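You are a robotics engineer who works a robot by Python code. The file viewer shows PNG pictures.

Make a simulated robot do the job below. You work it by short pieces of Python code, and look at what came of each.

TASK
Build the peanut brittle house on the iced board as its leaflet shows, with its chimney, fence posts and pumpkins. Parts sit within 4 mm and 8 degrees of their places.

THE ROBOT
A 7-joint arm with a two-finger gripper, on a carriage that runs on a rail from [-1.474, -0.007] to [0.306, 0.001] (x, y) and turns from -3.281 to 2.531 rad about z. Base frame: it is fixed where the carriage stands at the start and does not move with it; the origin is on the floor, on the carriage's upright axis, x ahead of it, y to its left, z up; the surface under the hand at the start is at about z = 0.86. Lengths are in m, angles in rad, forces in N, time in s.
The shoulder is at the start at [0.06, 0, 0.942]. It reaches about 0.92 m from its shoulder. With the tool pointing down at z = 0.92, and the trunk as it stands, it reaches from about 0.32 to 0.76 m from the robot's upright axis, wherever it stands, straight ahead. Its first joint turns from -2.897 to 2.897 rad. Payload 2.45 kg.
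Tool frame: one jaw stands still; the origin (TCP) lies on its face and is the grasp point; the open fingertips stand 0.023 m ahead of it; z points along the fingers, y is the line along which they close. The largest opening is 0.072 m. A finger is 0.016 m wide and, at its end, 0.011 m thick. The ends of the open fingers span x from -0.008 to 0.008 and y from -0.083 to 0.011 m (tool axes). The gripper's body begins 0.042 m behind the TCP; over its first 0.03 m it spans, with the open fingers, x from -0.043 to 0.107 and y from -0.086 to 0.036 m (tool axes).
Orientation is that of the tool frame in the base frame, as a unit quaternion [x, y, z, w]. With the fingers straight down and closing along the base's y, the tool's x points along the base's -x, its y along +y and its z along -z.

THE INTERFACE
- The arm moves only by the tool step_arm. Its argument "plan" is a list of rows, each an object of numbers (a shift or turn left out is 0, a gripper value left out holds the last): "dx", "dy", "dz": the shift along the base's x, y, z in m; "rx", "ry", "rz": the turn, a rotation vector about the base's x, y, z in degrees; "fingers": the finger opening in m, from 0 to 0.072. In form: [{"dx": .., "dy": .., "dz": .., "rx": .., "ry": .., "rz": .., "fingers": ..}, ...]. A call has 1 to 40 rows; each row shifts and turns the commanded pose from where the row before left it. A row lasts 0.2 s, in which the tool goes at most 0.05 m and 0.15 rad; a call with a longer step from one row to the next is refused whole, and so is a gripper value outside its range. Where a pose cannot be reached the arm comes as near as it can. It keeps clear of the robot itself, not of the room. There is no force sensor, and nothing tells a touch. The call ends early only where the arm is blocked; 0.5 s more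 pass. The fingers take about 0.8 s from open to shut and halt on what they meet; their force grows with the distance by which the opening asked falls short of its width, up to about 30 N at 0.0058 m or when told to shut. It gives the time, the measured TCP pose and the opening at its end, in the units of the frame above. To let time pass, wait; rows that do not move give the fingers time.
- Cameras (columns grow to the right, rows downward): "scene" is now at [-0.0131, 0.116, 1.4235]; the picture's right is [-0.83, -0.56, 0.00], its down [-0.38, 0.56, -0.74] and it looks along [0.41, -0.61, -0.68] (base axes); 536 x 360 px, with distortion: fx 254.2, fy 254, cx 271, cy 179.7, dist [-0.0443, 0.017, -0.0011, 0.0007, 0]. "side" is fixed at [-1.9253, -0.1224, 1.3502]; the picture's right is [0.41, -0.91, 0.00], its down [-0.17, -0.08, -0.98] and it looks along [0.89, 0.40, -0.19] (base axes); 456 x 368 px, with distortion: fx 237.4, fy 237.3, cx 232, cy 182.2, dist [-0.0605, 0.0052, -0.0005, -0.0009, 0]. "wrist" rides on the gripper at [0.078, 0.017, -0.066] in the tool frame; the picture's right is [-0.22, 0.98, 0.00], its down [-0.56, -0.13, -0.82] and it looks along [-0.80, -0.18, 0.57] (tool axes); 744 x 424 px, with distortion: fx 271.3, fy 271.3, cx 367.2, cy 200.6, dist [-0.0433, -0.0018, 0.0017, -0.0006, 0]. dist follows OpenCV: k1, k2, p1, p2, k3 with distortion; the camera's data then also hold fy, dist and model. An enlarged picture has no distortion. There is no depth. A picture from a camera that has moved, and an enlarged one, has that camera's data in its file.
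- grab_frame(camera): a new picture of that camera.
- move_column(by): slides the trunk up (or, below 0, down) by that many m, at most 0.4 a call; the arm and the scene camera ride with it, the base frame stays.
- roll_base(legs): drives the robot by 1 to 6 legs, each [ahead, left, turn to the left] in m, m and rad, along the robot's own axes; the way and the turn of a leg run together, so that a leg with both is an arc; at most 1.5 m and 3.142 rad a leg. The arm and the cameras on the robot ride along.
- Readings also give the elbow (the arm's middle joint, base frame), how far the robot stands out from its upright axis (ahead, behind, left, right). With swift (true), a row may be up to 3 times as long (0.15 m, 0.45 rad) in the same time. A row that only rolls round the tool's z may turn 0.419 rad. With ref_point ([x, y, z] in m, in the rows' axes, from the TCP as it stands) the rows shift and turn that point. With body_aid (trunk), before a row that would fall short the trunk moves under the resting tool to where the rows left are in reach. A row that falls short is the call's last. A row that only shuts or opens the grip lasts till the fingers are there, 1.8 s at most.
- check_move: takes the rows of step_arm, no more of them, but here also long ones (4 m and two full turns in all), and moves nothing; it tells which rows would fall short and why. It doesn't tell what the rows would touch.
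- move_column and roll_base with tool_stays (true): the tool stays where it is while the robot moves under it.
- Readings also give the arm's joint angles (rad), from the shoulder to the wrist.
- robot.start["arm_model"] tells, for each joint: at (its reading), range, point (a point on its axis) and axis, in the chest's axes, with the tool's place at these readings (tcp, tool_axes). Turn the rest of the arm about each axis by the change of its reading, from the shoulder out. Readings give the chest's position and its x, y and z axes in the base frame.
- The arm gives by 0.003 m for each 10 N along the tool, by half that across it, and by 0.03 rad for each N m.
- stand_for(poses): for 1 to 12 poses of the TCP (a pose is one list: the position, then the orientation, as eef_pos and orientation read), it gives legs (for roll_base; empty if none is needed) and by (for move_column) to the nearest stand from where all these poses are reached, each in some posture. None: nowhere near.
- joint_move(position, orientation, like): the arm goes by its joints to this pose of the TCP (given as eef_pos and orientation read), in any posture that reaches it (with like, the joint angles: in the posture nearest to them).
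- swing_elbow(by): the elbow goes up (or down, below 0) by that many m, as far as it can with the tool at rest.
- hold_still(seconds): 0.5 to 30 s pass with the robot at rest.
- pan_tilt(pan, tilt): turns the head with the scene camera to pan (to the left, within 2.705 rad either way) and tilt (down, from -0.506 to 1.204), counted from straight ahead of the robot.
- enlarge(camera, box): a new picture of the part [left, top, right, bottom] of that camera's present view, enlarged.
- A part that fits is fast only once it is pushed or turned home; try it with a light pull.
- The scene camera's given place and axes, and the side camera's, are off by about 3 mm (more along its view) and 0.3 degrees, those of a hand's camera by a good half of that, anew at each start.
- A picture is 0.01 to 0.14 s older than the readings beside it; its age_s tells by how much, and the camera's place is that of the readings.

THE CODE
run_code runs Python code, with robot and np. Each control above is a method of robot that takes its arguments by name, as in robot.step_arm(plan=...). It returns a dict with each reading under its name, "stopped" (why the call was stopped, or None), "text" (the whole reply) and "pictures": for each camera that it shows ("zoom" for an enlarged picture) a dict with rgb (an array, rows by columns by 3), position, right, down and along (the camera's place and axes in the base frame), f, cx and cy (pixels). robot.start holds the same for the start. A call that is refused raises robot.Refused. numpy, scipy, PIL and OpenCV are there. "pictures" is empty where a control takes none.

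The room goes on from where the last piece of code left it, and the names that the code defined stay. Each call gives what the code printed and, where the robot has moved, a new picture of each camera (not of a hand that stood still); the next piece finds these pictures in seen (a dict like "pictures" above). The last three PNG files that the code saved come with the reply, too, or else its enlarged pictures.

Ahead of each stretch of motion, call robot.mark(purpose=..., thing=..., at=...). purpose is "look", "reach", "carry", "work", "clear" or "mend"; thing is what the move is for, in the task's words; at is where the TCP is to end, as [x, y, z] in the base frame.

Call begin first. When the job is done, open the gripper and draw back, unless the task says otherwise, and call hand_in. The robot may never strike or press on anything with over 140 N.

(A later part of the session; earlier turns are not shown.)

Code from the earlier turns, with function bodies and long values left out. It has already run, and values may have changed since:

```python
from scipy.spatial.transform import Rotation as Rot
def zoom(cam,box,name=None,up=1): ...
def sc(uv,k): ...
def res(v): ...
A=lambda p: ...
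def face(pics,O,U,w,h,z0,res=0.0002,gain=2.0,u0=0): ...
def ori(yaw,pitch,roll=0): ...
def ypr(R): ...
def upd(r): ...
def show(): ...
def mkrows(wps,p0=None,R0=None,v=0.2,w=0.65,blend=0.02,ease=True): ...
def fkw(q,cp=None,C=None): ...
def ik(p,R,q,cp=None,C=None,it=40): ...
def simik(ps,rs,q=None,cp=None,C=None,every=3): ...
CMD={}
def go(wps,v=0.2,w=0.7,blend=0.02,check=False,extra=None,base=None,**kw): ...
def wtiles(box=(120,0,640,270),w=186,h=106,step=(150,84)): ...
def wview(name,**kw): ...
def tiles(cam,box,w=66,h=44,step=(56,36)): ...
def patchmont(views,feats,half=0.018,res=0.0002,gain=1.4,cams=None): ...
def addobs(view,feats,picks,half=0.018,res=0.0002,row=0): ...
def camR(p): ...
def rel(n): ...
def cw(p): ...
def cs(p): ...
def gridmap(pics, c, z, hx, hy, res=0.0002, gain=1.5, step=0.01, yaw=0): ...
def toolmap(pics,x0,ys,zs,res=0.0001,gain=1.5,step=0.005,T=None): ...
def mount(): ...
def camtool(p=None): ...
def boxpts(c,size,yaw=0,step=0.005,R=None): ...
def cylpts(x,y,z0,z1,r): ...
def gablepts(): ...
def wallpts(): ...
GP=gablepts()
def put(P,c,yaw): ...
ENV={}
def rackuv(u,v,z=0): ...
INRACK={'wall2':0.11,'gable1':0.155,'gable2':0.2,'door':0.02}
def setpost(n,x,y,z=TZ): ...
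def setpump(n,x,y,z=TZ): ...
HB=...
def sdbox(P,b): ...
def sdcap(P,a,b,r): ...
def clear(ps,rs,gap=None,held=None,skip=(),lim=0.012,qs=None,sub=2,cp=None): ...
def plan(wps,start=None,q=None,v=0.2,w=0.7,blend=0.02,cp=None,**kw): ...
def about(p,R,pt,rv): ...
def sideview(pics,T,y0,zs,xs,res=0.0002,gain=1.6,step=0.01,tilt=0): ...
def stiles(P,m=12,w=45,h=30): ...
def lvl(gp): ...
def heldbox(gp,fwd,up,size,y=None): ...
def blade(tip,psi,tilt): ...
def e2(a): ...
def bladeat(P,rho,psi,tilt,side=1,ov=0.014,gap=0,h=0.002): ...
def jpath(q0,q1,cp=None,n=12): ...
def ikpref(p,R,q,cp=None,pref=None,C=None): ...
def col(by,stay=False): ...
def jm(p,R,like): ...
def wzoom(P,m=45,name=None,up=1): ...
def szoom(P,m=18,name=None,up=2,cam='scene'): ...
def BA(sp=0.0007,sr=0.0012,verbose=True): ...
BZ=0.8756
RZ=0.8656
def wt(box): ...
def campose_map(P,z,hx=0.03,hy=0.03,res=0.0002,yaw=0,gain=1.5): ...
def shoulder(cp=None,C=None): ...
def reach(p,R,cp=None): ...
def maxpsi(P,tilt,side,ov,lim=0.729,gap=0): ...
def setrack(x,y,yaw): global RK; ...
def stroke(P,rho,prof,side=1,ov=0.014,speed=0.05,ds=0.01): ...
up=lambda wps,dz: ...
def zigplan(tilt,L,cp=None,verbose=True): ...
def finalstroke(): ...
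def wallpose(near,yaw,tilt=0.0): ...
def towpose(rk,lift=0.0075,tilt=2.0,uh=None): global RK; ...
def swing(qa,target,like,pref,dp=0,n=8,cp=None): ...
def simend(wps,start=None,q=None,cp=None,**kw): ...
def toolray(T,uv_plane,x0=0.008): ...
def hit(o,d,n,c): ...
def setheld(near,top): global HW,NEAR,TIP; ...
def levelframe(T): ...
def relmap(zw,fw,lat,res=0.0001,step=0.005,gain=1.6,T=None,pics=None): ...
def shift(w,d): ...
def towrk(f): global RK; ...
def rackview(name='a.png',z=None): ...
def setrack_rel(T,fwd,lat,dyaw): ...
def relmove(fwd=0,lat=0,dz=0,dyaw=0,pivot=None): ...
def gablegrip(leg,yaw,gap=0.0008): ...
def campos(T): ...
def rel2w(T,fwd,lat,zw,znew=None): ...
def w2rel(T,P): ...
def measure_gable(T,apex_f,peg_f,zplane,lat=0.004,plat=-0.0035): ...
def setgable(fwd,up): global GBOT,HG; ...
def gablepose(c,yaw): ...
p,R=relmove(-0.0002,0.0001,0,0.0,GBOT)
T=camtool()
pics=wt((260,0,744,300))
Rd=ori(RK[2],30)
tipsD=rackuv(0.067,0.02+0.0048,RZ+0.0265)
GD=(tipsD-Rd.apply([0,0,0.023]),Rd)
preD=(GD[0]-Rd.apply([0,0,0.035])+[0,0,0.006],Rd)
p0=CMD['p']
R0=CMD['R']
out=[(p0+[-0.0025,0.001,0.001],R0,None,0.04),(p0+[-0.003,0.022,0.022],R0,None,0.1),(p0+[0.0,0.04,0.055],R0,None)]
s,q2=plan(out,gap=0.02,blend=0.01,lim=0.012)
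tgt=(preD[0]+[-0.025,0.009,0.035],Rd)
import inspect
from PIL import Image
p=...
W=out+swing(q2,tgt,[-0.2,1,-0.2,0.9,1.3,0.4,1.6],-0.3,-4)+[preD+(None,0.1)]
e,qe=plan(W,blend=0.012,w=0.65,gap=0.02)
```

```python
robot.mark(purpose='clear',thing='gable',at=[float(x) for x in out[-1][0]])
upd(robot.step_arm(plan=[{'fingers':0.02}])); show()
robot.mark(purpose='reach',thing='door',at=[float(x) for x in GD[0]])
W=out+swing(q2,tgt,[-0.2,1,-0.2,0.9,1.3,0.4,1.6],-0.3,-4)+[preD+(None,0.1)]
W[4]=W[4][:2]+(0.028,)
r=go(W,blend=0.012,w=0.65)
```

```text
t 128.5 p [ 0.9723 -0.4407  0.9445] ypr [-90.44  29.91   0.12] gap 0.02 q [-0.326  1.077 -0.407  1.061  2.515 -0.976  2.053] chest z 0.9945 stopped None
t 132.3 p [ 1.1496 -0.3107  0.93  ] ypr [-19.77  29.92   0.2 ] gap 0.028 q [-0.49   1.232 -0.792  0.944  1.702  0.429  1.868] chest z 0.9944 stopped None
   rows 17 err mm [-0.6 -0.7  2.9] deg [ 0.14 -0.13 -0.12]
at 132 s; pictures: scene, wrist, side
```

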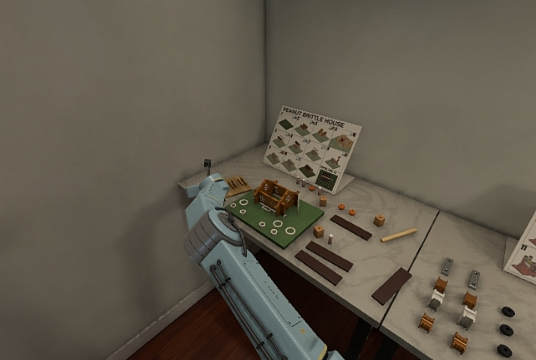

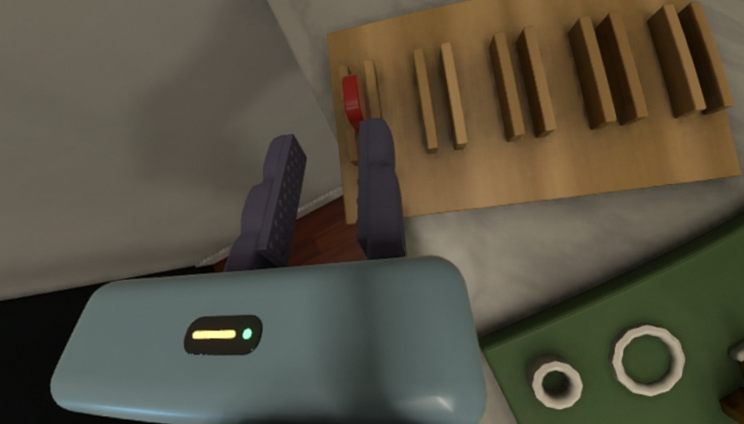

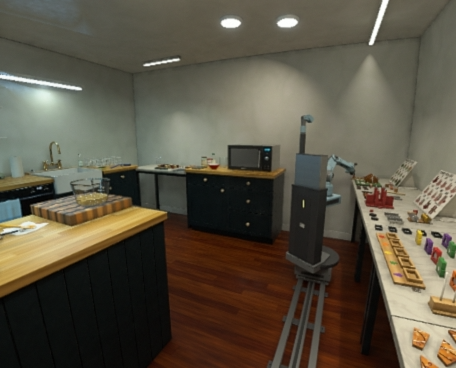

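```python
T=camtool();print(T[0],ypr(T[1]))
a=relmap(RZ+0.036,(0.02,0.075),(-0.02,0.02),T=T)
b=relmap(RZ+0.018,(0.02,0.075),(-0.02,0.02),T=T)
Image.fromarray(np.hstack([a,b])).save('a.png')
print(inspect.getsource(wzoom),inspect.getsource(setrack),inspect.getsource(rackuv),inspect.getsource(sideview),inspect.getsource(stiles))
zoom('wrist',[300,40,440,170],'b',1)
szoom(np.array([[0.92,-0.476,0.91]]),30,'c')
```

```text
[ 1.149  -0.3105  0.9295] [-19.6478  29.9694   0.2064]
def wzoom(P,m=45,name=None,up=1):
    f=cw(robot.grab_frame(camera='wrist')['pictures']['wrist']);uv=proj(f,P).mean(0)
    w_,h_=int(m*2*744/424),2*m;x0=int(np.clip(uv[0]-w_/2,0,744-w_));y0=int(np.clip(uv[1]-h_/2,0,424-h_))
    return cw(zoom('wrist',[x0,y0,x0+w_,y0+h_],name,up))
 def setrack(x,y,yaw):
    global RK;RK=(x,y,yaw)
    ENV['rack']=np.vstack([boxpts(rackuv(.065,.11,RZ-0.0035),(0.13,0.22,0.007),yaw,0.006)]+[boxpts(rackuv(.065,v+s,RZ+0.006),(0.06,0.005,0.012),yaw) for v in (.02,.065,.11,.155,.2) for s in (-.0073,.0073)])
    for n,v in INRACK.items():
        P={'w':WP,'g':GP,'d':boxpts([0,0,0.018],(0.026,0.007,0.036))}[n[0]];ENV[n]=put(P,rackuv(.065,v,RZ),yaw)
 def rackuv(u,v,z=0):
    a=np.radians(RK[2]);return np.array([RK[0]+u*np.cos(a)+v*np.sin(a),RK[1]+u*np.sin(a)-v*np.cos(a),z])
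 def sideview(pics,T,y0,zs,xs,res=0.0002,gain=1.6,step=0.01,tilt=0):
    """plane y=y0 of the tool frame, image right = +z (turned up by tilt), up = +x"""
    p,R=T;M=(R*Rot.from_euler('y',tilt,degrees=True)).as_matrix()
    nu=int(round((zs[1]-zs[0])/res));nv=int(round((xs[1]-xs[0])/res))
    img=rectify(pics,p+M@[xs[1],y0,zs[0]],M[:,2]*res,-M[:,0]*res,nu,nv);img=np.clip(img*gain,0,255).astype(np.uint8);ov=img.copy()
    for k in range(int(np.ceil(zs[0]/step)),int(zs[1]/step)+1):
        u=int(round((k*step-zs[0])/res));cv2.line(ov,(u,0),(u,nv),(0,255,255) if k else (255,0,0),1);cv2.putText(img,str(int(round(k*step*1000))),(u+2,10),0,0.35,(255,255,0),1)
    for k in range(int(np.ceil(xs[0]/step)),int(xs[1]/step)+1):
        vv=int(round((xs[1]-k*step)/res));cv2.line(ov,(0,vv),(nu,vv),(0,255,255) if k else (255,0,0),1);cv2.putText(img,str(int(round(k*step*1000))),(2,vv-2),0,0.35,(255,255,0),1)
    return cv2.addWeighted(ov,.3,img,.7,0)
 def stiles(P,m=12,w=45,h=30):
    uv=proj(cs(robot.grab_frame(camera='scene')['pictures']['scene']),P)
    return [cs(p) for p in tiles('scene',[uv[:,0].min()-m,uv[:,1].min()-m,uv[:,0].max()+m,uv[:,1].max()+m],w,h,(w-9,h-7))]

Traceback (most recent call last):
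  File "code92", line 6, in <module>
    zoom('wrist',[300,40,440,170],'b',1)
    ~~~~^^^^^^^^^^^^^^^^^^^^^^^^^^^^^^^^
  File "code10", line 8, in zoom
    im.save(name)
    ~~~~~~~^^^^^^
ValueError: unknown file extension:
at 132 s; pictures: a.png
```

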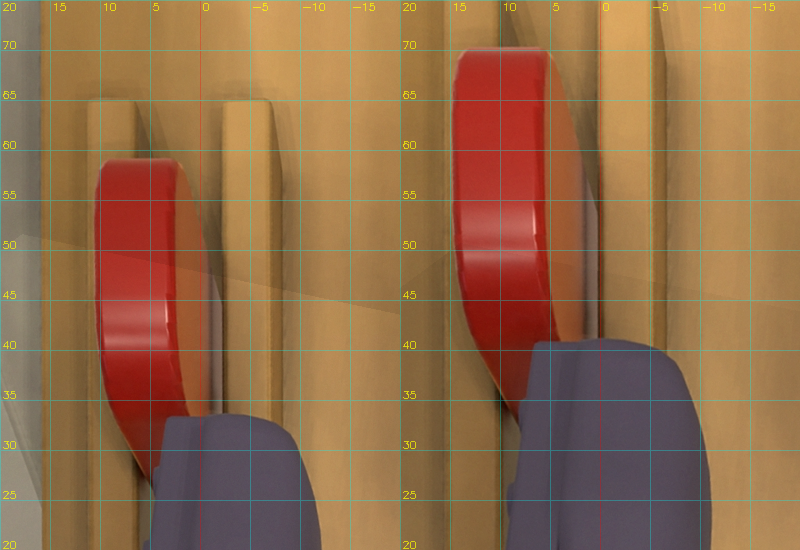

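```python
zoom('wrist',[300,40,440,170],'b.png',1)
szoom(np.array([[0.92,-0.476,0.91]]),30,'c.png')
import os; print(sorted(os.listdir('.')))
print(os.getcwd())
```

```text
['.link', '.mark', '.new', '.shown', 'a.png', 'b.png', 'c.png', 'l0.png', 'l1.png', 'l2.png', 'now.json', 'pics', 'printed.txt', 'scene.png', 'side.png', 'wrist.png']
/workdir/runs/start0
at 132 s; pictures: b.png, c.png
```

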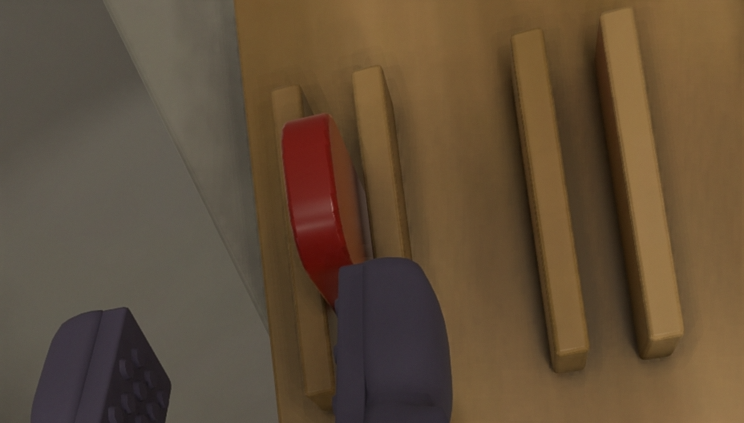

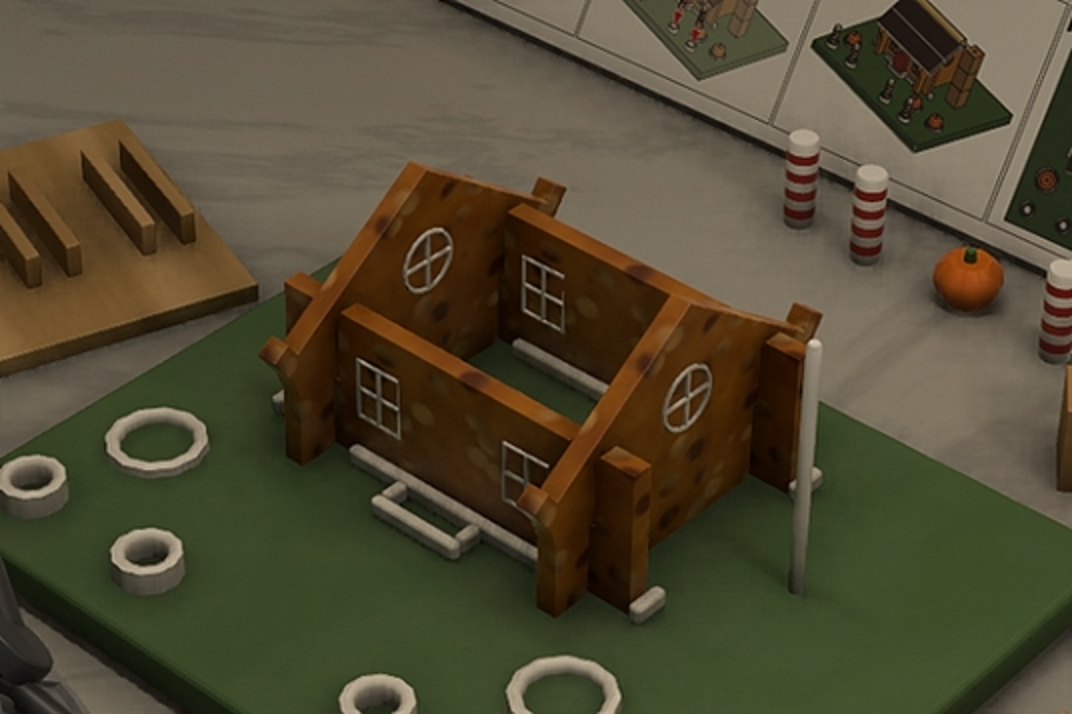

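View /workdir/runs/start0/l0.png

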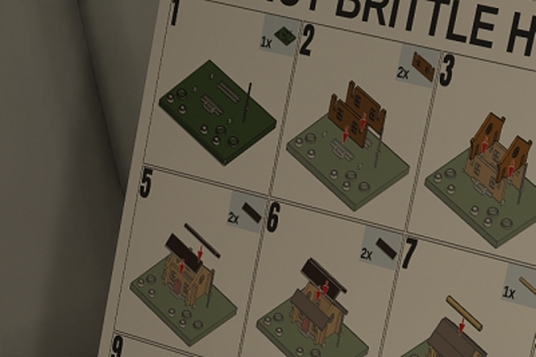

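View /workdir/runs/start0/l1.png

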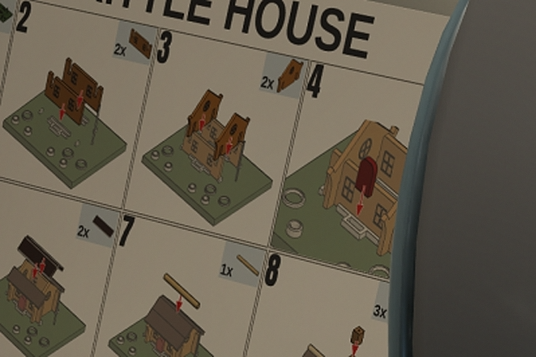

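View /workdir/runs/start0/l2.png

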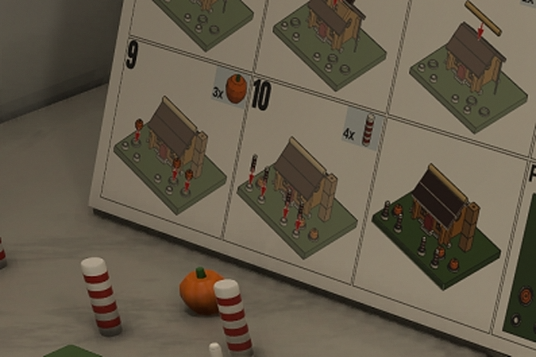

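```python
zoom('scene',[326,118,366,152],'a.png',2)
zoom('scene',[292,152,352,196],'b.png',2)
zoom('wrist',[325,65,385,135],'c.png',2)
```

```text
at 132 s; pictures: a.png, b.png, c.png
```

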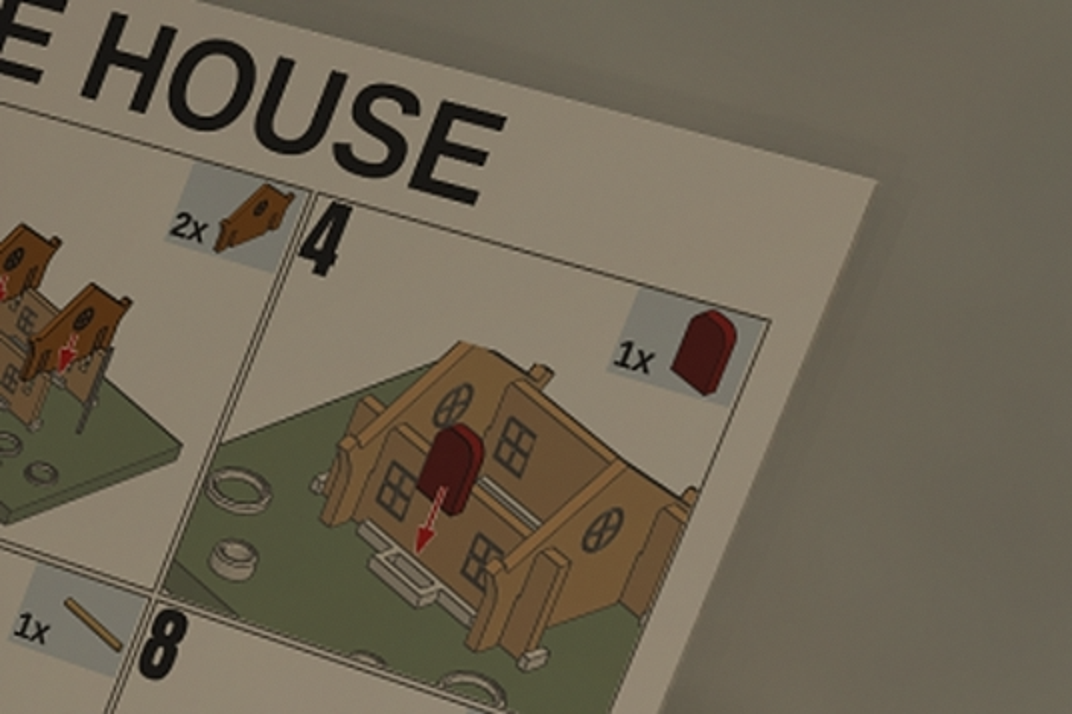

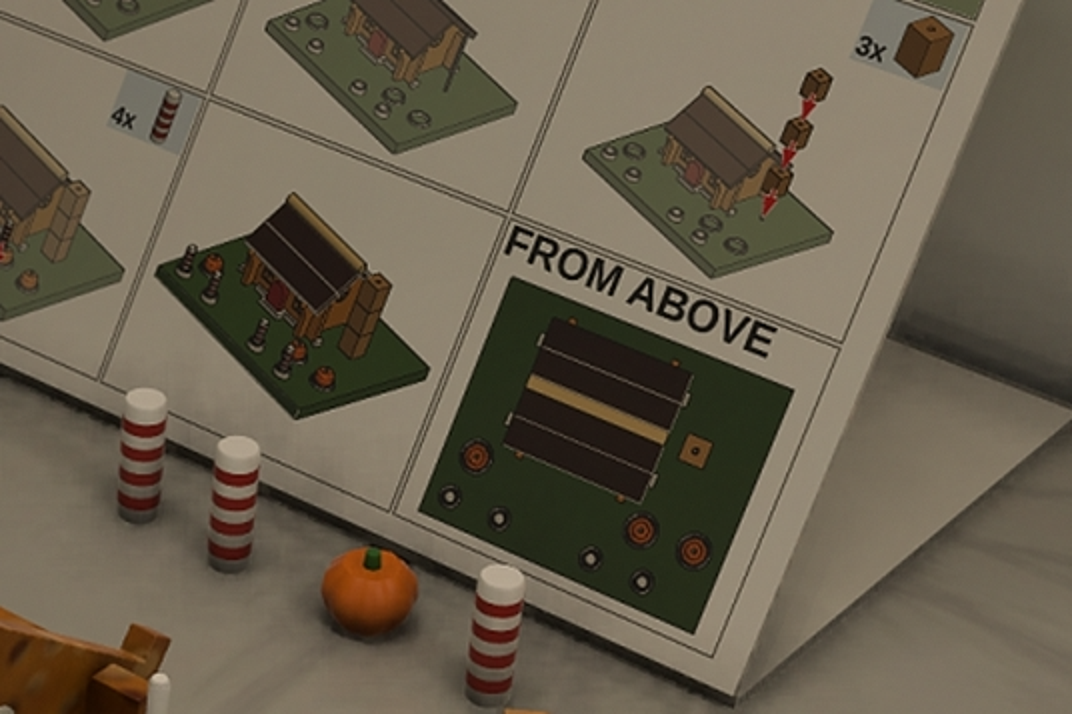

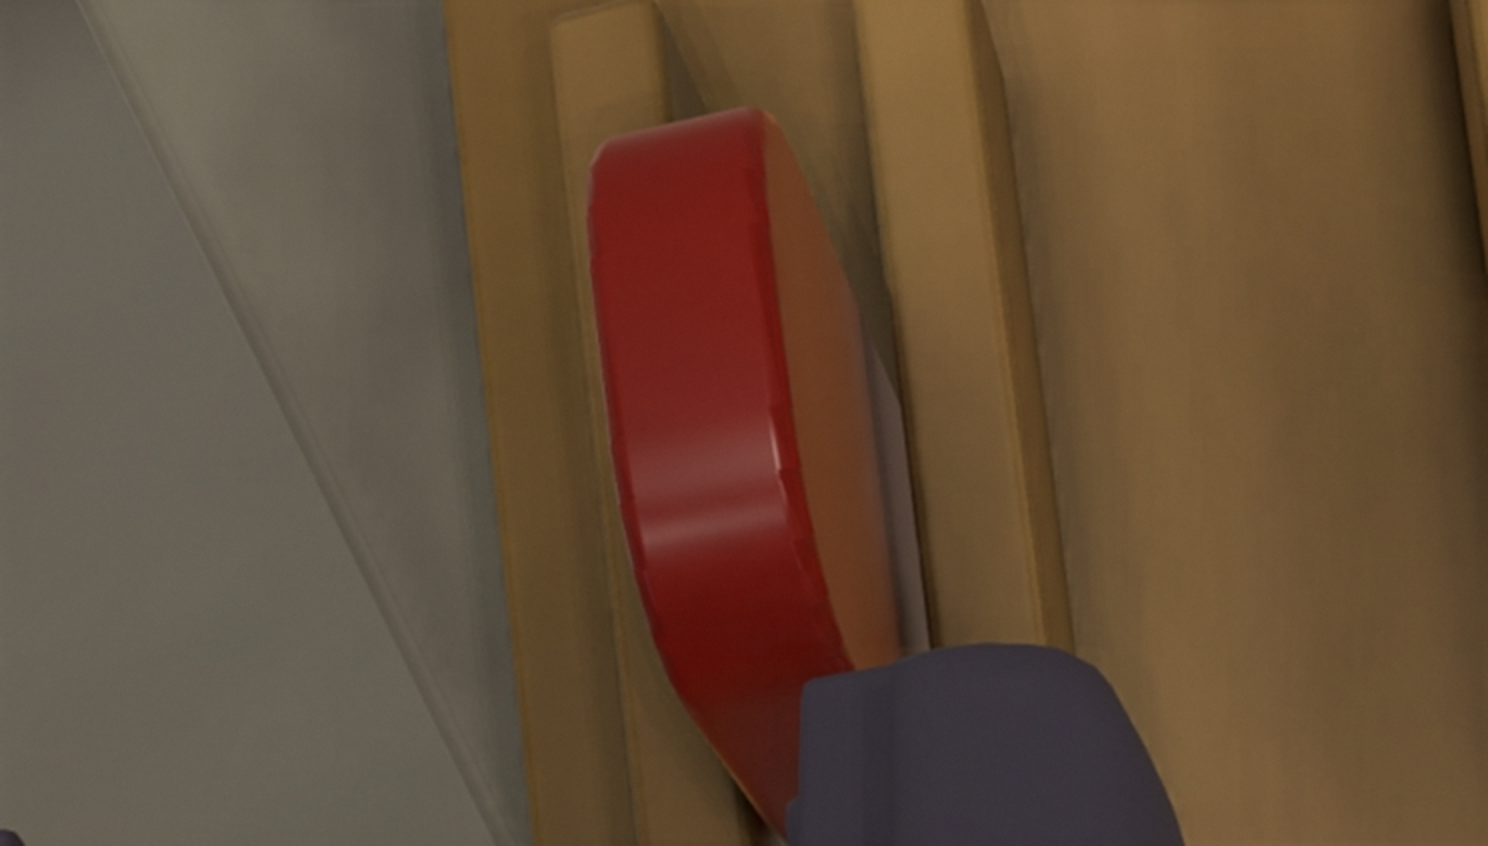

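```python
T=camtool()
dz=GD[0][2]-T[0][2]
print(dz, T[0], CMD['p'])
p1=relmove(0.012,0.0007,dz*0.75); p2=relmove(0.031,0.0010,dz); 
print(p1[0],p2[0],reach(p2[0],p2[1]))
plan([p1+(None,0.08),p2+(None,0.05)],blend=0.006,gap=0.028)
```

```text
-0.025859166328824457 [ 1.149  -0.3105  0.9295] [ 1.1502 -0.31    0.9271]
[ 1.1618 -0.3134  0.9077] [ 1.1798 -0.3195  0.9012] 0.7177057898707765
5 rows
   clearances mm: {'ffix/door': (np.float64(0.3), 5), 'ffix/rack': (np.float64(5.4), 5)} | ik err 0.0 min q4 0.64 q6 0.42 q end [-0.42  1.39 -0.9   0.64  1.45  0.45  2.27]
at 132 s; pictures: none, as the robot has not moved
```

```python
p1=relmove(0.012,0.0007,-0.0185); p2=relmove(0.031,0.0010,-0.0248)
r=go([p1+(None,0.08),p2+(None,0.05)],blend=0.006)
T=camtool();print(T[0],ypr(T[1]))
a=relmap(RZ+0.036,(-0.005,0.05),(-0.02,0.035),T=T)
b=relmap(RZ+0.012,(-0.005,0.05),(-0.02,0.035),T=T)
Image.fromarray(np.hstack([a,b])).save('a.png')
```

```text
t 133.6 p [ 1.1797 -0.3193  0.9028] ypr [-19.76  29.98   0.19] gap 0.028 q [-0.419  1.393 -0.888  0.641  1.45   0.445  2.271] chest z 0.9944 stopped None
   rows 5 err mm [-0.1  0.2  0.5] deg [ 0.15 -0.08 -0.11]
[ 1.1802 -0.3196  0.9021] [-19.7126  29.9063   0.1479]
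at 134 s; pictures: scene, wrist, side, a.png
```

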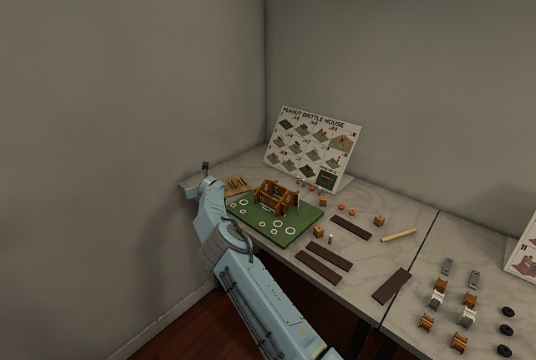

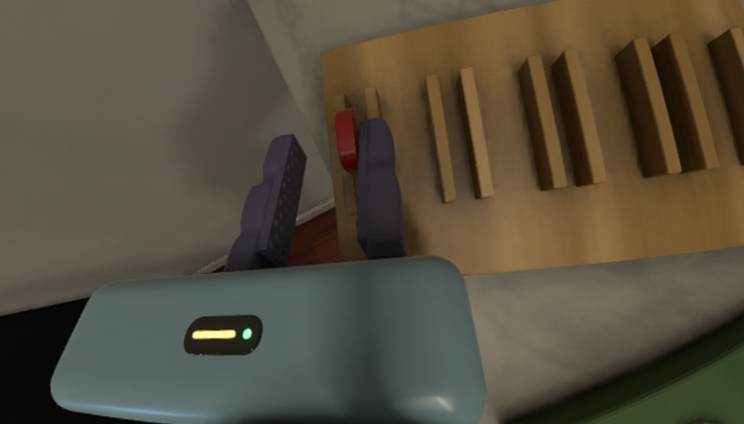

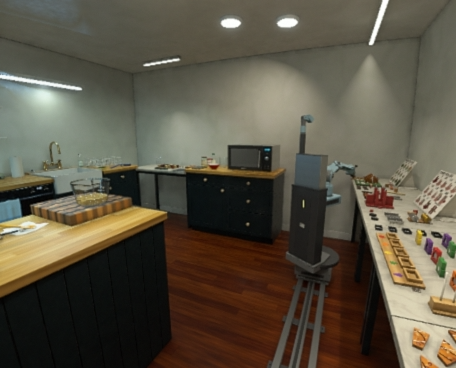

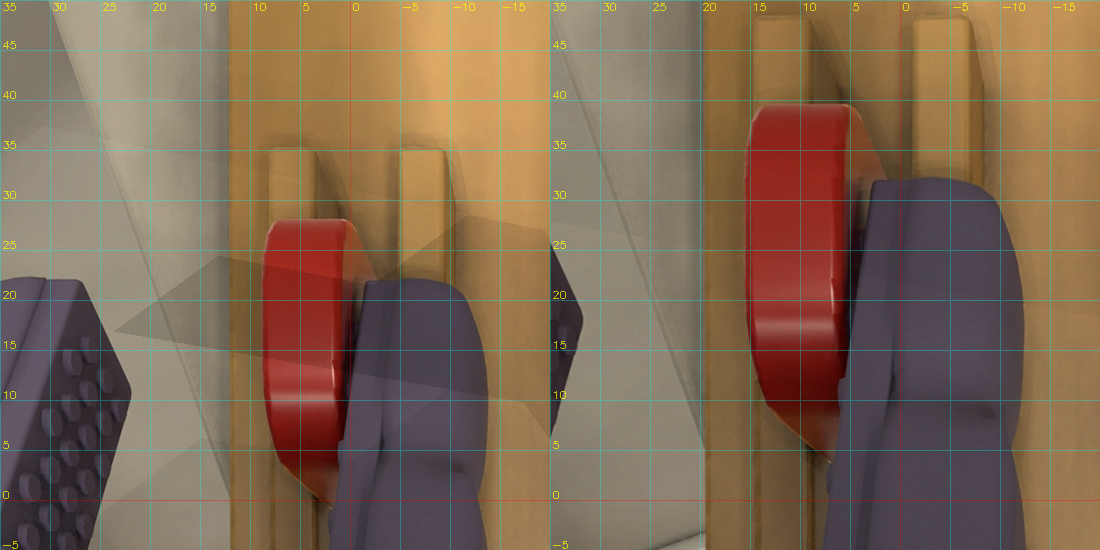

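```python
upd(robot.step_arm(plan=[{'fingers':0.0}])); show()
T=camtool();print(T[0],ypr(T[1]))
a=relmap(RZ+0.036,(-0.005,0.05),(-0.02,0.035),T=T)
Image.fromarray(a).save('a.png')
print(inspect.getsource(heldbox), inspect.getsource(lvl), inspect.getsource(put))
zg=CMD['p'][2]
R0_=ori(0,30)
PS=np.array([0.92-0.0184,-0.347-0.004,zg+BZ-RZ])
W=[relmove(0,0,0.018)+(None,0.08),relmove(-0.012,0,0.034)+(None,),(PS+[0.015,0,0.024],R0_,None),(PS+[0,0,0.004],R0_,None,0.07)]
held=(CMD['R'].inv()*Rot.from_euler('z',-19.74,degrees=True),CMD['R'].inv().apply(e2(-19.74)*0.0184+e2(70.26)*0.004+[0,0,-0.0185]),(0.026,0.008,0.036))
plan(W,blend=0.01,held=held,skip=('door',))
```

```text
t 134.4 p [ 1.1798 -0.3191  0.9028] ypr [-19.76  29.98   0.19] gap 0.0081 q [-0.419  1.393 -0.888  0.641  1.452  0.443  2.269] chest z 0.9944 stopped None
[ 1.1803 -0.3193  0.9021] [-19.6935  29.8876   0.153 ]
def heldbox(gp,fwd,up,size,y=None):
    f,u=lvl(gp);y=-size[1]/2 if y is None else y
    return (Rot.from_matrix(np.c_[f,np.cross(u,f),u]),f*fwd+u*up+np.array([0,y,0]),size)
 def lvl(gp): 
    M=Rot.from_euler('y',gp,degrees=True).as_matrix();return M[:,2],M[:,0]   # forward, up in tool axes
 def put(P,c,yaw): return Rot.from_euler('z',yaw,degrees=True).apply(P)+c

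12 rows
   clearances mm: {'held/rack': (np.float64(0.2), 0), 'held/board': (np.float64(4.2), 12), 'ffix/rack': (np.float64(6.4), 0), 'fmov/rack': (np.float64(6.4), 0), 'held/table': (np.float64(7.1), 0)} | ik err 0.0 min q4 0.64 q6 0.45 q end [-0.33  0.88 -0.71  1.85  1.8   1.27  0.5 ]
at 134 s; pictures: scene, wrist, side, a.png
```

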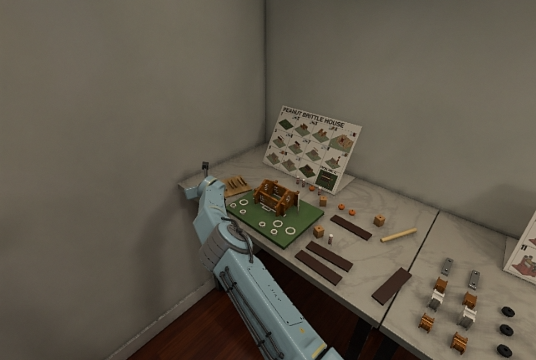

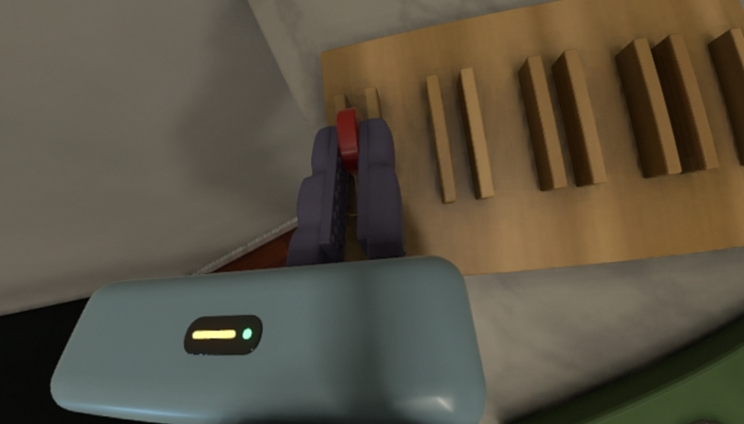

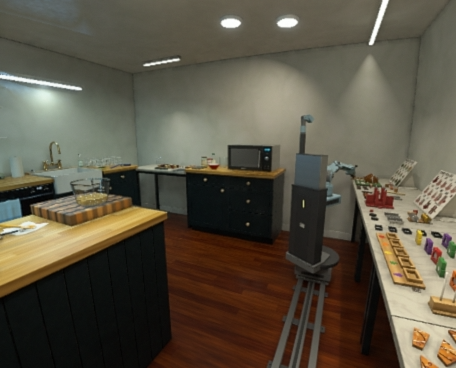

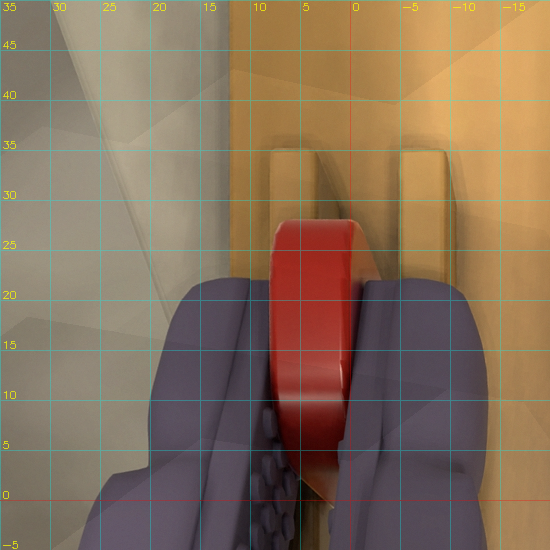

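```python
INRACK.pop('door',None);ENV.pop('door',None)
robot.mark(purpose='carry',thing='door',at=[float(x) for x in PS])
W=[relmove(0,0,0.018)+(None,0.08),relmove(-0.012,0,0.034)+(None,),(PS+[0.015,0,0.024],R0_,None),(PS+[0,0,0.006],R0_,None,0.07),(PS+[0,0,0.0003],R0_,None,0.025)]
r=go(W,blend=0.01)
T=camtool();print(T[0],ypr(T[1]))
a=relmap(BZ,(-0.005,0.05),(-0.02,0.035),T=T)
Image.fromarray(a).save('a.png')
szoom(np.array([[0.92,-0.347,0.885]]),18,'b.png')
```

```text
t 137.5 p [ 0.9004 -0.3514  0.9142] ypr [-0.26 30.    0.26] gap 0.0081 q [-0.353  0.908 -0.747  1.85   1.806  1.304  0.506] chest z 0.9973 stopped None
   rows 13 err mm [-1.2 -0.4  1.6] deg [ 0.23 -0.   -0.4 ]
[ 0.9016 -0.3524  0.9128] [-0.1079 30.1244  0.3121]
at 137 s; pictures: scene, wrist, side, a.png, b.png
```

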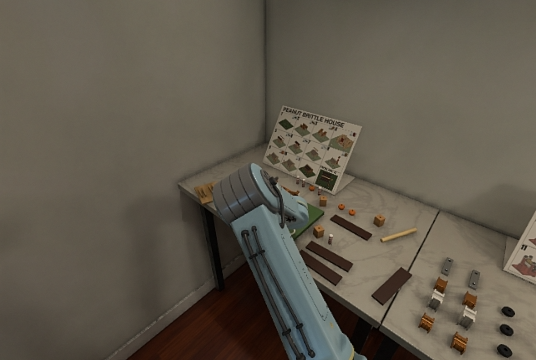

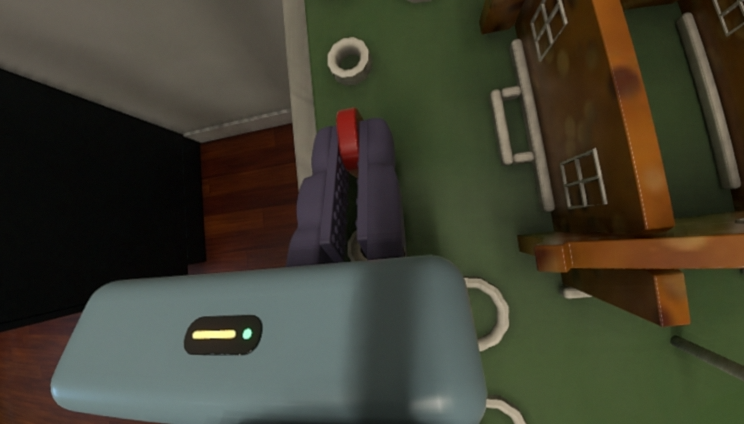

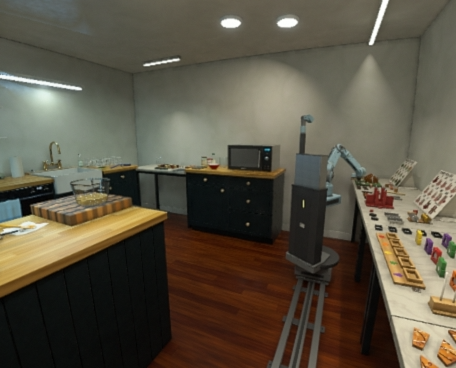

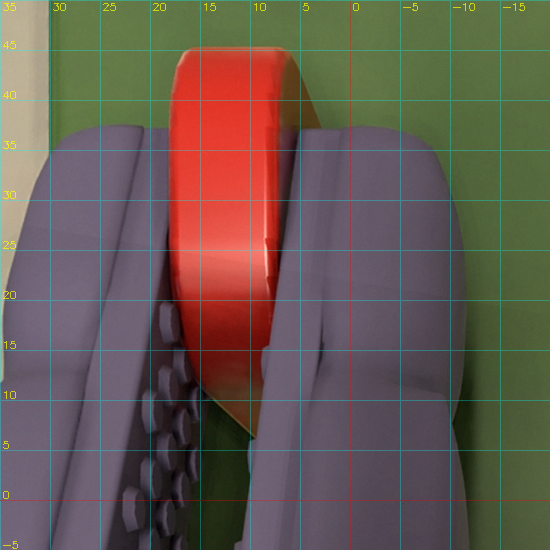

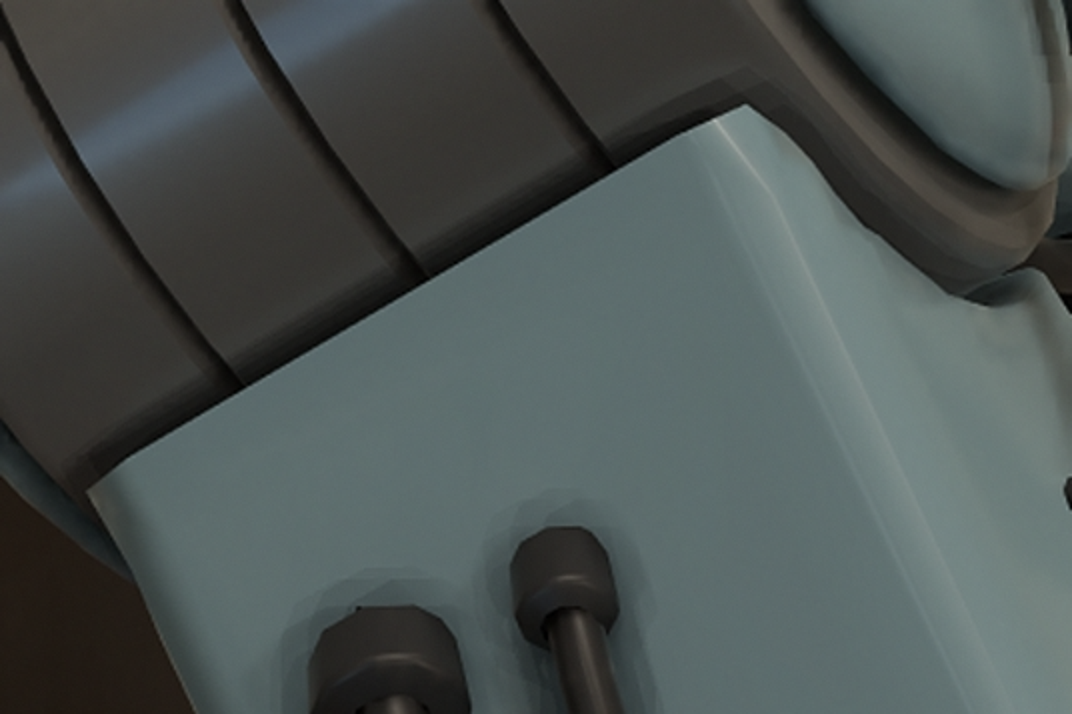

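```python
T=camtool()
a=relmap(0.8815,(-0.005,0.045),(-0.09,-0.05),T=T,res=0.00007)
Image.fromarray(a).save('a.png')
print(T[0],ypr(T[1]))
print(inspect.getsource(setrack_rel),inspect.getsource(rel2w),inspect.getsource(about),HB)
```

```text
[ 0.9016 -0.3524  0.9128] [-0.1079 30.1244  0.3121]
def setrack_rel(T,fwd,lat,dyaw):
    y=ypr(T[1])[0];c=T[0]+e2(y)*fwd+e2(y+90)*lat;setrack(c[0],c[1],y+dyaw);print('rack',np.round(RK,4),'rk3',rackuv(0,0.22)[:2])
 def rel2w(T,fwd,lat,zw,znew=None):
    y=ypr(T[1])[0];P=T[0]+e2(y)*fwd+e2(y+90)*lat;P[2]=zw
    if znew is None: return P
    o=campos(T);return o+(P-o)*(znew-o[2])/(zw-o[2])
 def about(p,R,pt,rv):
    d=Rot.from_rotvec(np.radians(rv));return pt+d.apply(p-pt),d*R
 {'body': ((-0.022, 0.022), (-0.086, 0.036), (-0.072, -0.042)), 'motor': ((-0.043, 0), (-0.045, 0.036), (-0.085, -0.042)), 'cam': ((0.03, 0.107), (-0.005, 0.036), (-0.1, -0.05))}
at 137 s; pictures: a.png
```

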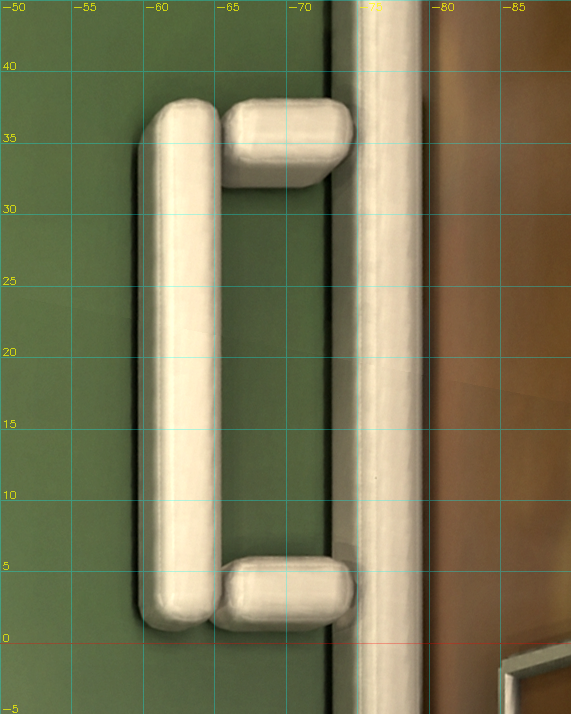

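```python
DP=boxpts([0,0,0.018],(0.026,0.008,0.036))
DOOR=rel2w(T,0.0184,0.004,BZ);print('door',DOOR);ENV['door']=put(DP,DOOR,0)
Tr=(np.array([1.1802,-0.3196,0.9021]),ori(-19.71,30))
railN=rel2w(Tr,-0.0117,0.0039,0.8776);print(railN,rackuv(0.035,0.02))
GRp=rel2w(Tr,-0.0166,-0.0084,0.886);GRR=ori(-19.71,30)
W=[relmove(0,-0.0015,0)+(None,0.04),relmove(0,-0.003,0.03)+(None,0.1),(np.array([0.96,-0.345,0.95]),ori(-4,30),None),(GRp+e2(-19.71)*-0.012+[0,0,0.022],GRR,None)]
e,qe=plan(W,blend=0.01,gap=0.036)
e,qe=plan([(GRp,GRR,None,0.05)],start=e,q=qe,blend=0.006,gap=0.036)
for yaw,tx,ty in [(0,1.166,-0.362),(3,1.166,-0.358),(0,1.17,-0.358)]:
    off=Rot.from_euler('z',yaw+19.71,degrees=True).apply(GRp-railN);Pe=np.array([tx,ty,0.8776])+off
    print(yaw,Pe,reach(Pe,ori(yaw,30)))
    plan([(Pe,ori(yaw,30),None,0.05)],start=e,q=qe,blend=0.006,gap=0.021,skip=('rack',),lim=0.02)
    c=np.array([tx,ty,0])+e2(yaw)*0.03-e2(yaw+90)*0.09;print('centre',c,np.linalg.norm(c[:2]-[1.219,-0.461]))
```

```text
door [ 0.92   -0.3484  0.8756]
[ 1.1705 -0.312   0.8776] [ 1.169  -0.3117  0.    ]
10 rows
   clearances mm: {'ffix/door': (np.float64(-1.4), 0)} | ik err 0.0 min q4 0.92 q6 0.38 q end [-0.45  1.25 -0.71  0.92  1.73  0.38  1.8 ]
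4 rows
   clearances mm: {'ffix/rack': (np.float64(2.0), 4), 'fmov/rack': (np.float64(4.4), 4), 'ffix/table': (np.float64(8.9), 4), 'motor/table': (np.float64(11.1), 4)} | ik err 0.0 min q4 0.81 q6 0.36 q end [-0.42  1.32 -0.72  0.81  1.66  0.36  1.91]
0 [ 1.1611 -0.3743  0.886 ] 0.7355597755321475
7 rows
   clearances mm: {'wrist/gableF': (np.float64(7.3), 7), 'ffix/table': (np.float64(8.9), 0), 'fmov/table': (np.float64(8.9), 0), 'motor/table': (np.float64(11.1), 0), 'wrist/wallF': (np.float64(14.7), 7), 'forearm/gableF': (np.float64(19.3), 7)} | ik err 1.1 min q4 0.21 q6 0.36 q end [-0.12  1.53 -0.78  0.21  1.43  0.78  1.91]
centre [ 1.196 -0.452  0.   ] 0.024698178070457082
3 [ 1.1618 -0.3705  0.886 ] 0.738427001630064
7 rows
   clearances mm: {'wrist/gableF': (np.float64(5.1), 7), 'ffix/table': (np.float64(8.9), 0), 'fmov/table': (np.float64(8.9), 0), 'motor/table': (np.float64(11.1), 0), 'wrist/wallF': (np.float64(12.7), 7), 'forearm/gableF': (np.float64(17.1), 7)} | ik err 4.9 min q4 0.24 q6 0.36 q end [-0.13  1.51 -0.73  0.28  1.45  0.82  1.78]
centre [ 1.2007 -0.4463  0.    ] 0.02349292855636293
0 [ 1.1651 -0.3703  0.886 ] 0.7372382882584742
6 rows
   clearances mm: {'ffix/table': (np.float64(8.9), 0), 'fmov/table': (np.float64(8.9), 0), 'wrist/gableF': (np.float64(11.0), 6), 'motor/table': (np.float64(11.1), 0), 'wrist/wallF': (np.float64(18.8), 6)} | ik err 2.4 min q4 0.21 q6 0.36 q end [-0.12  1.53 -0.78  0.21  1.43  0.77  1.92]
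centre [ 1.2   -0.448  0.   ] 0.02302172886644282
at 137 s; pictures: none, as the robot has not moved
```

```python
Eg=np.vstack([ENV['gableF'],ENV['wallF']])
res=[]
for pit in (26,28,30):
  for ov in (0.012,):
    G_=rel2w(Tr,-0.0117+ov-0.023*np.cos(np.radians(pit)),-0.0084,0.8745+0.023*np.sin(np.radians(pit)))
    for yaw in range(-6,9,2):
      for tx in np.arange(1.15,1.19,0.002):
        for ty in np.arange(-0.37,-0.33,0.002):
            Pe=np.array([tx,ty,0.8776])+Rot.from_euler('z',yaw+19.71,degrees=True).apply(G_-railN);R_=ori(yaw,pit)
            wr=Pe+R_.apply([0,0,-0.1816]);cl=np.linalg.norm(Eg-wr,axis=1).min()-0.06
            c=np.array([tx,ty,0])+e2(yaw)*0.03-e2(yaw+90)*0.09
            if cl>0.009 and reach(Pe,R_)<0.7285: res.append((np.linalg.norm(c[:2]-[1.219,-0.461]),pit,yaw,tx,ty,cl))
res.sort()
for pit in (26,28,30):
    for r_ in [x for x in res if x[1]==pit][:3]: print(np.round(r_,4))
```

```text
[ 0.023  26.     -6.      1.178  -0.358   0.0136]
[ 0.0234 26.     -4.      1.176  -0.356   0.0099]
[ 0.0235 26.     -6.      1.176  -0.362   0.01  ]
[ 0.0257 28.     -6.      1.176  -0.356   0.019 ]
[ 0.0259 28.     -4.      1.172  -0.358   0.0121]
[ 0.026  28.     -6.      1.174  -0.36    0.0155]
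[ 0.0285 30.     -6.      1.174  -0.354   0.0245]
[ 0.0285 30.     -6.      1.172  -0.358   0.0212]
[ 0.0285 30.     -4.      1.17   -0.356   0.018 ]
at 137 s; pictures: none, as the robot has not moved
```

```python
pit=28
GRp=rel2w(Tr,-0.0117+0.013-0.023*np.cos(np.radians(pit)),-0.0086,0.8745+0.023*np.sin(np.radians(pit)));GRR=ori(-19.71,pit)
r=go([relmove(0,0,-0.0012)+(None,0.02)],blend=0.002,extra=[{'fingers':0.036}])
T=camtool();print(T[0],ypr(T[1]))
a=relmap(BZ+0.036,(-0.005,0.05),(-0.02,0.035),T=T)
Image.fromarray(a).save('a.png')
```

```text
t 138.2 p [ 0.9016 -0.3521  0.9134] ypr [ 0.34 30.    0.34] gap 0.036 q [-0.347  0.911 -0.742  1.845  1.799  1.311  0.501] chest z 0.9973 stopped None
   rows 2 err mm [-0.  -1.1  2. ] deg [ 0.3  -0.    0.17]
[ 0.9011 -0.3511  0.9126] [ 0.2355 30.1622  0.3363]
at 138 s; pictures: scene, wrist, side, a.png
```

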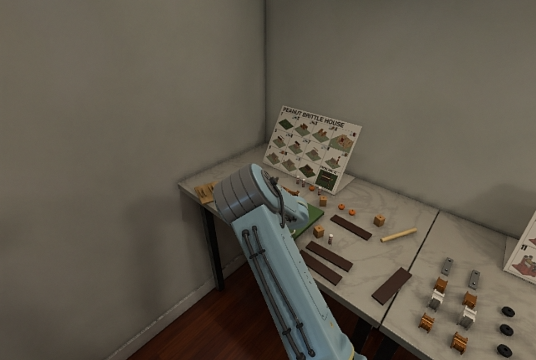

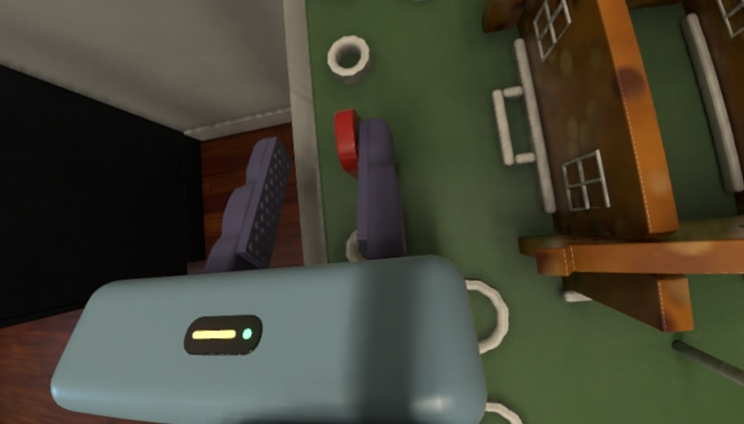

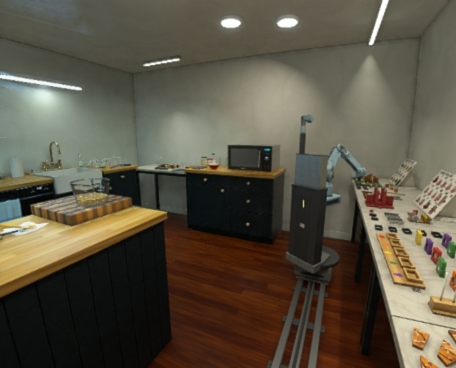

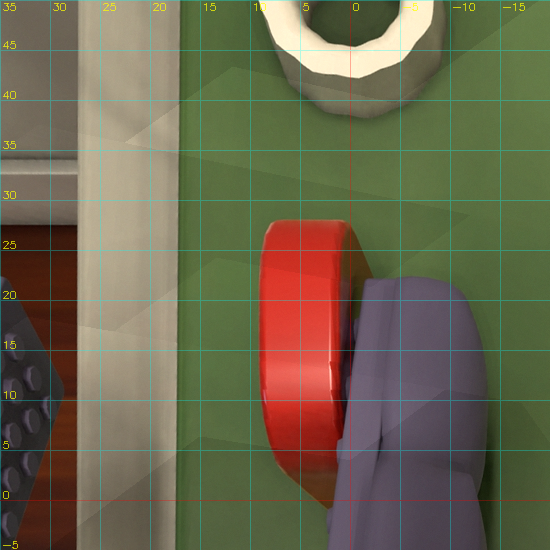

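```python
DOOR=rel2w(T,0.0184,0.005,BZ);ENV['door']=put(DP,DOOR,0)
preR=(GRp+e2(-19.71)*-0.008+[0,0,0.012],GRR)
W=[relmove(0,-0.003,0.002)+(None,0.04),relmove(0,-0.005,0.028)+(None,0.1),(np.array([0.96,-0.345,0.948]),ori(-4,29),None),(GRp+e2(-19.71)*-0.02+[0,0,0.028],GRR,None),preR+(None,0.07)]
plan(W,blend=0.01,gap=0.036)
robot.mark(purpose='reach',thing='rack',at=[float(x) for x in GRp])
r=go(W,blend=0.01)
T=camtool();print(T[0],ypr(T[1]))
a=relmap(RZ+0.012,(0.0,0.08),(-0.02,0.04),T=T)
Image.fromarray(a).save('a.png')
```

```text
11 rows
   clearances mm: {'ffix/door': (np.float64(1.0), 0), 'ffix/rack': (np.float64(3.8), 11)} | ik err 0.0 min q4 0.93 q6 0.35 q end [-0.44  1.26 -0.66  0.93  1.93  0.35  1.59]
t 140.9 p [ 1.1503 -0.3194  0.8987] ypr [-19.65  28.07  -0.04] gap 0.0356 q [-0.433  1.26  -0.665  0.929  1.918  0.356  1.595] chest z 0.9972 stopped None
   rows 11 err mm [-1.6 -0.8  1.4] deg [-0.01  0.07  0.08]
[ 1.1513 -0.3198  0.8983] [-19.4271  28.0007   0.0569]
at 141 s; pictures: scene, wrist, side, a.png
```

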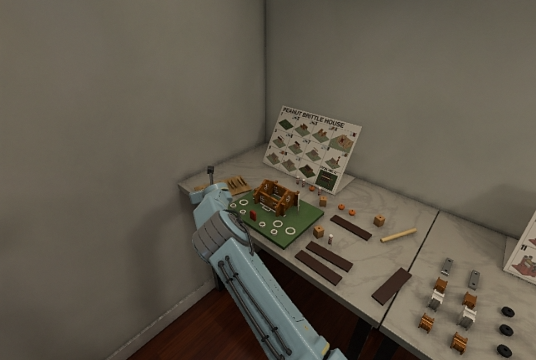

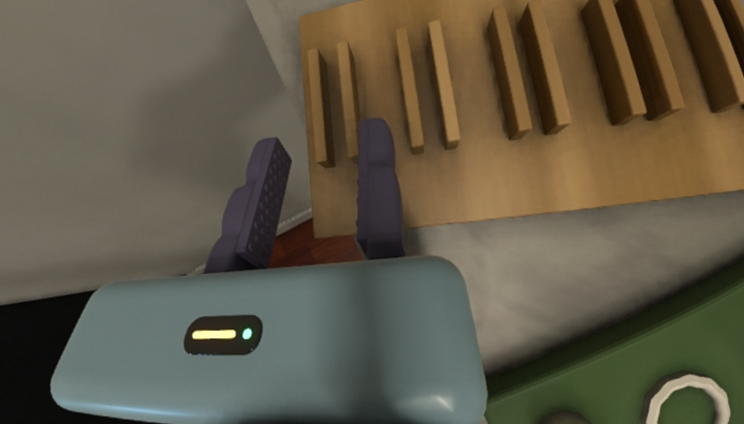

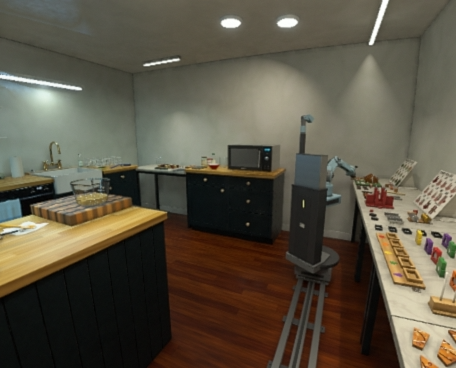

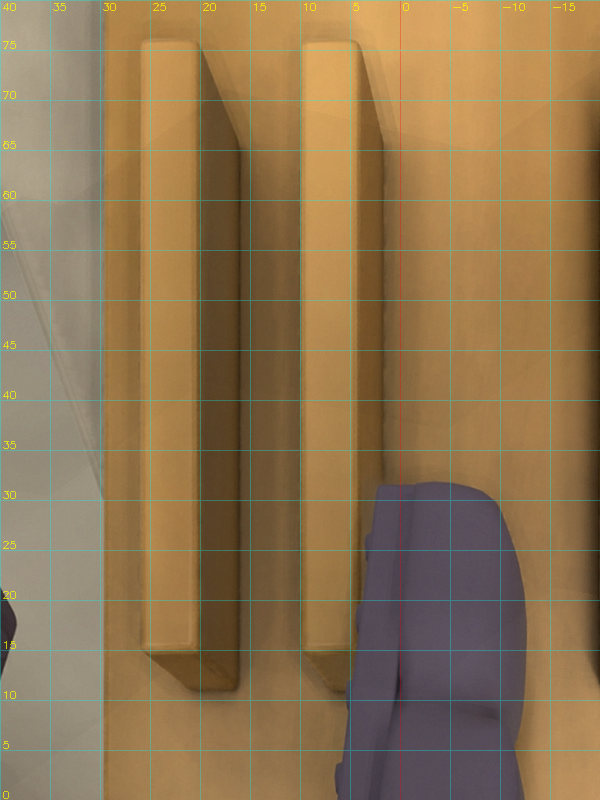

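```python
r=go([relmove(0.005,0.0015,-0.008)+(None,0.05),relmove(0.007,0.0025,-0.0125)+(None,0.04)],blend=0.004,extra=[{'fingers':0.0}])
T2=camtool();print(T2[0],ypr(T2[1]))
a=relmap(RZ+0.0146,(0.0,0.08),(-0.02,0.04),T=T2)
Image.fromarray(a).save('a.png')
```

```text
t 142.6 p [ 1.1593 -0.3208  0.8869] ypr [-19.65  28.07  -0.04] gap 0.0214 q [-0.415  1.297 -0.648  0.869  1.883  0.328  1.646] chest z 0.9972 stopped None
   rows 4 err mm [-0.  -2.2  2.1] deg [-0.01  0.07  0.08]
[ 1.1589 -0.3212  0.8847] [-19.5034  27.9512  -0.0789]
at 143 s; pictures: scene, wrist, side, a.png
```

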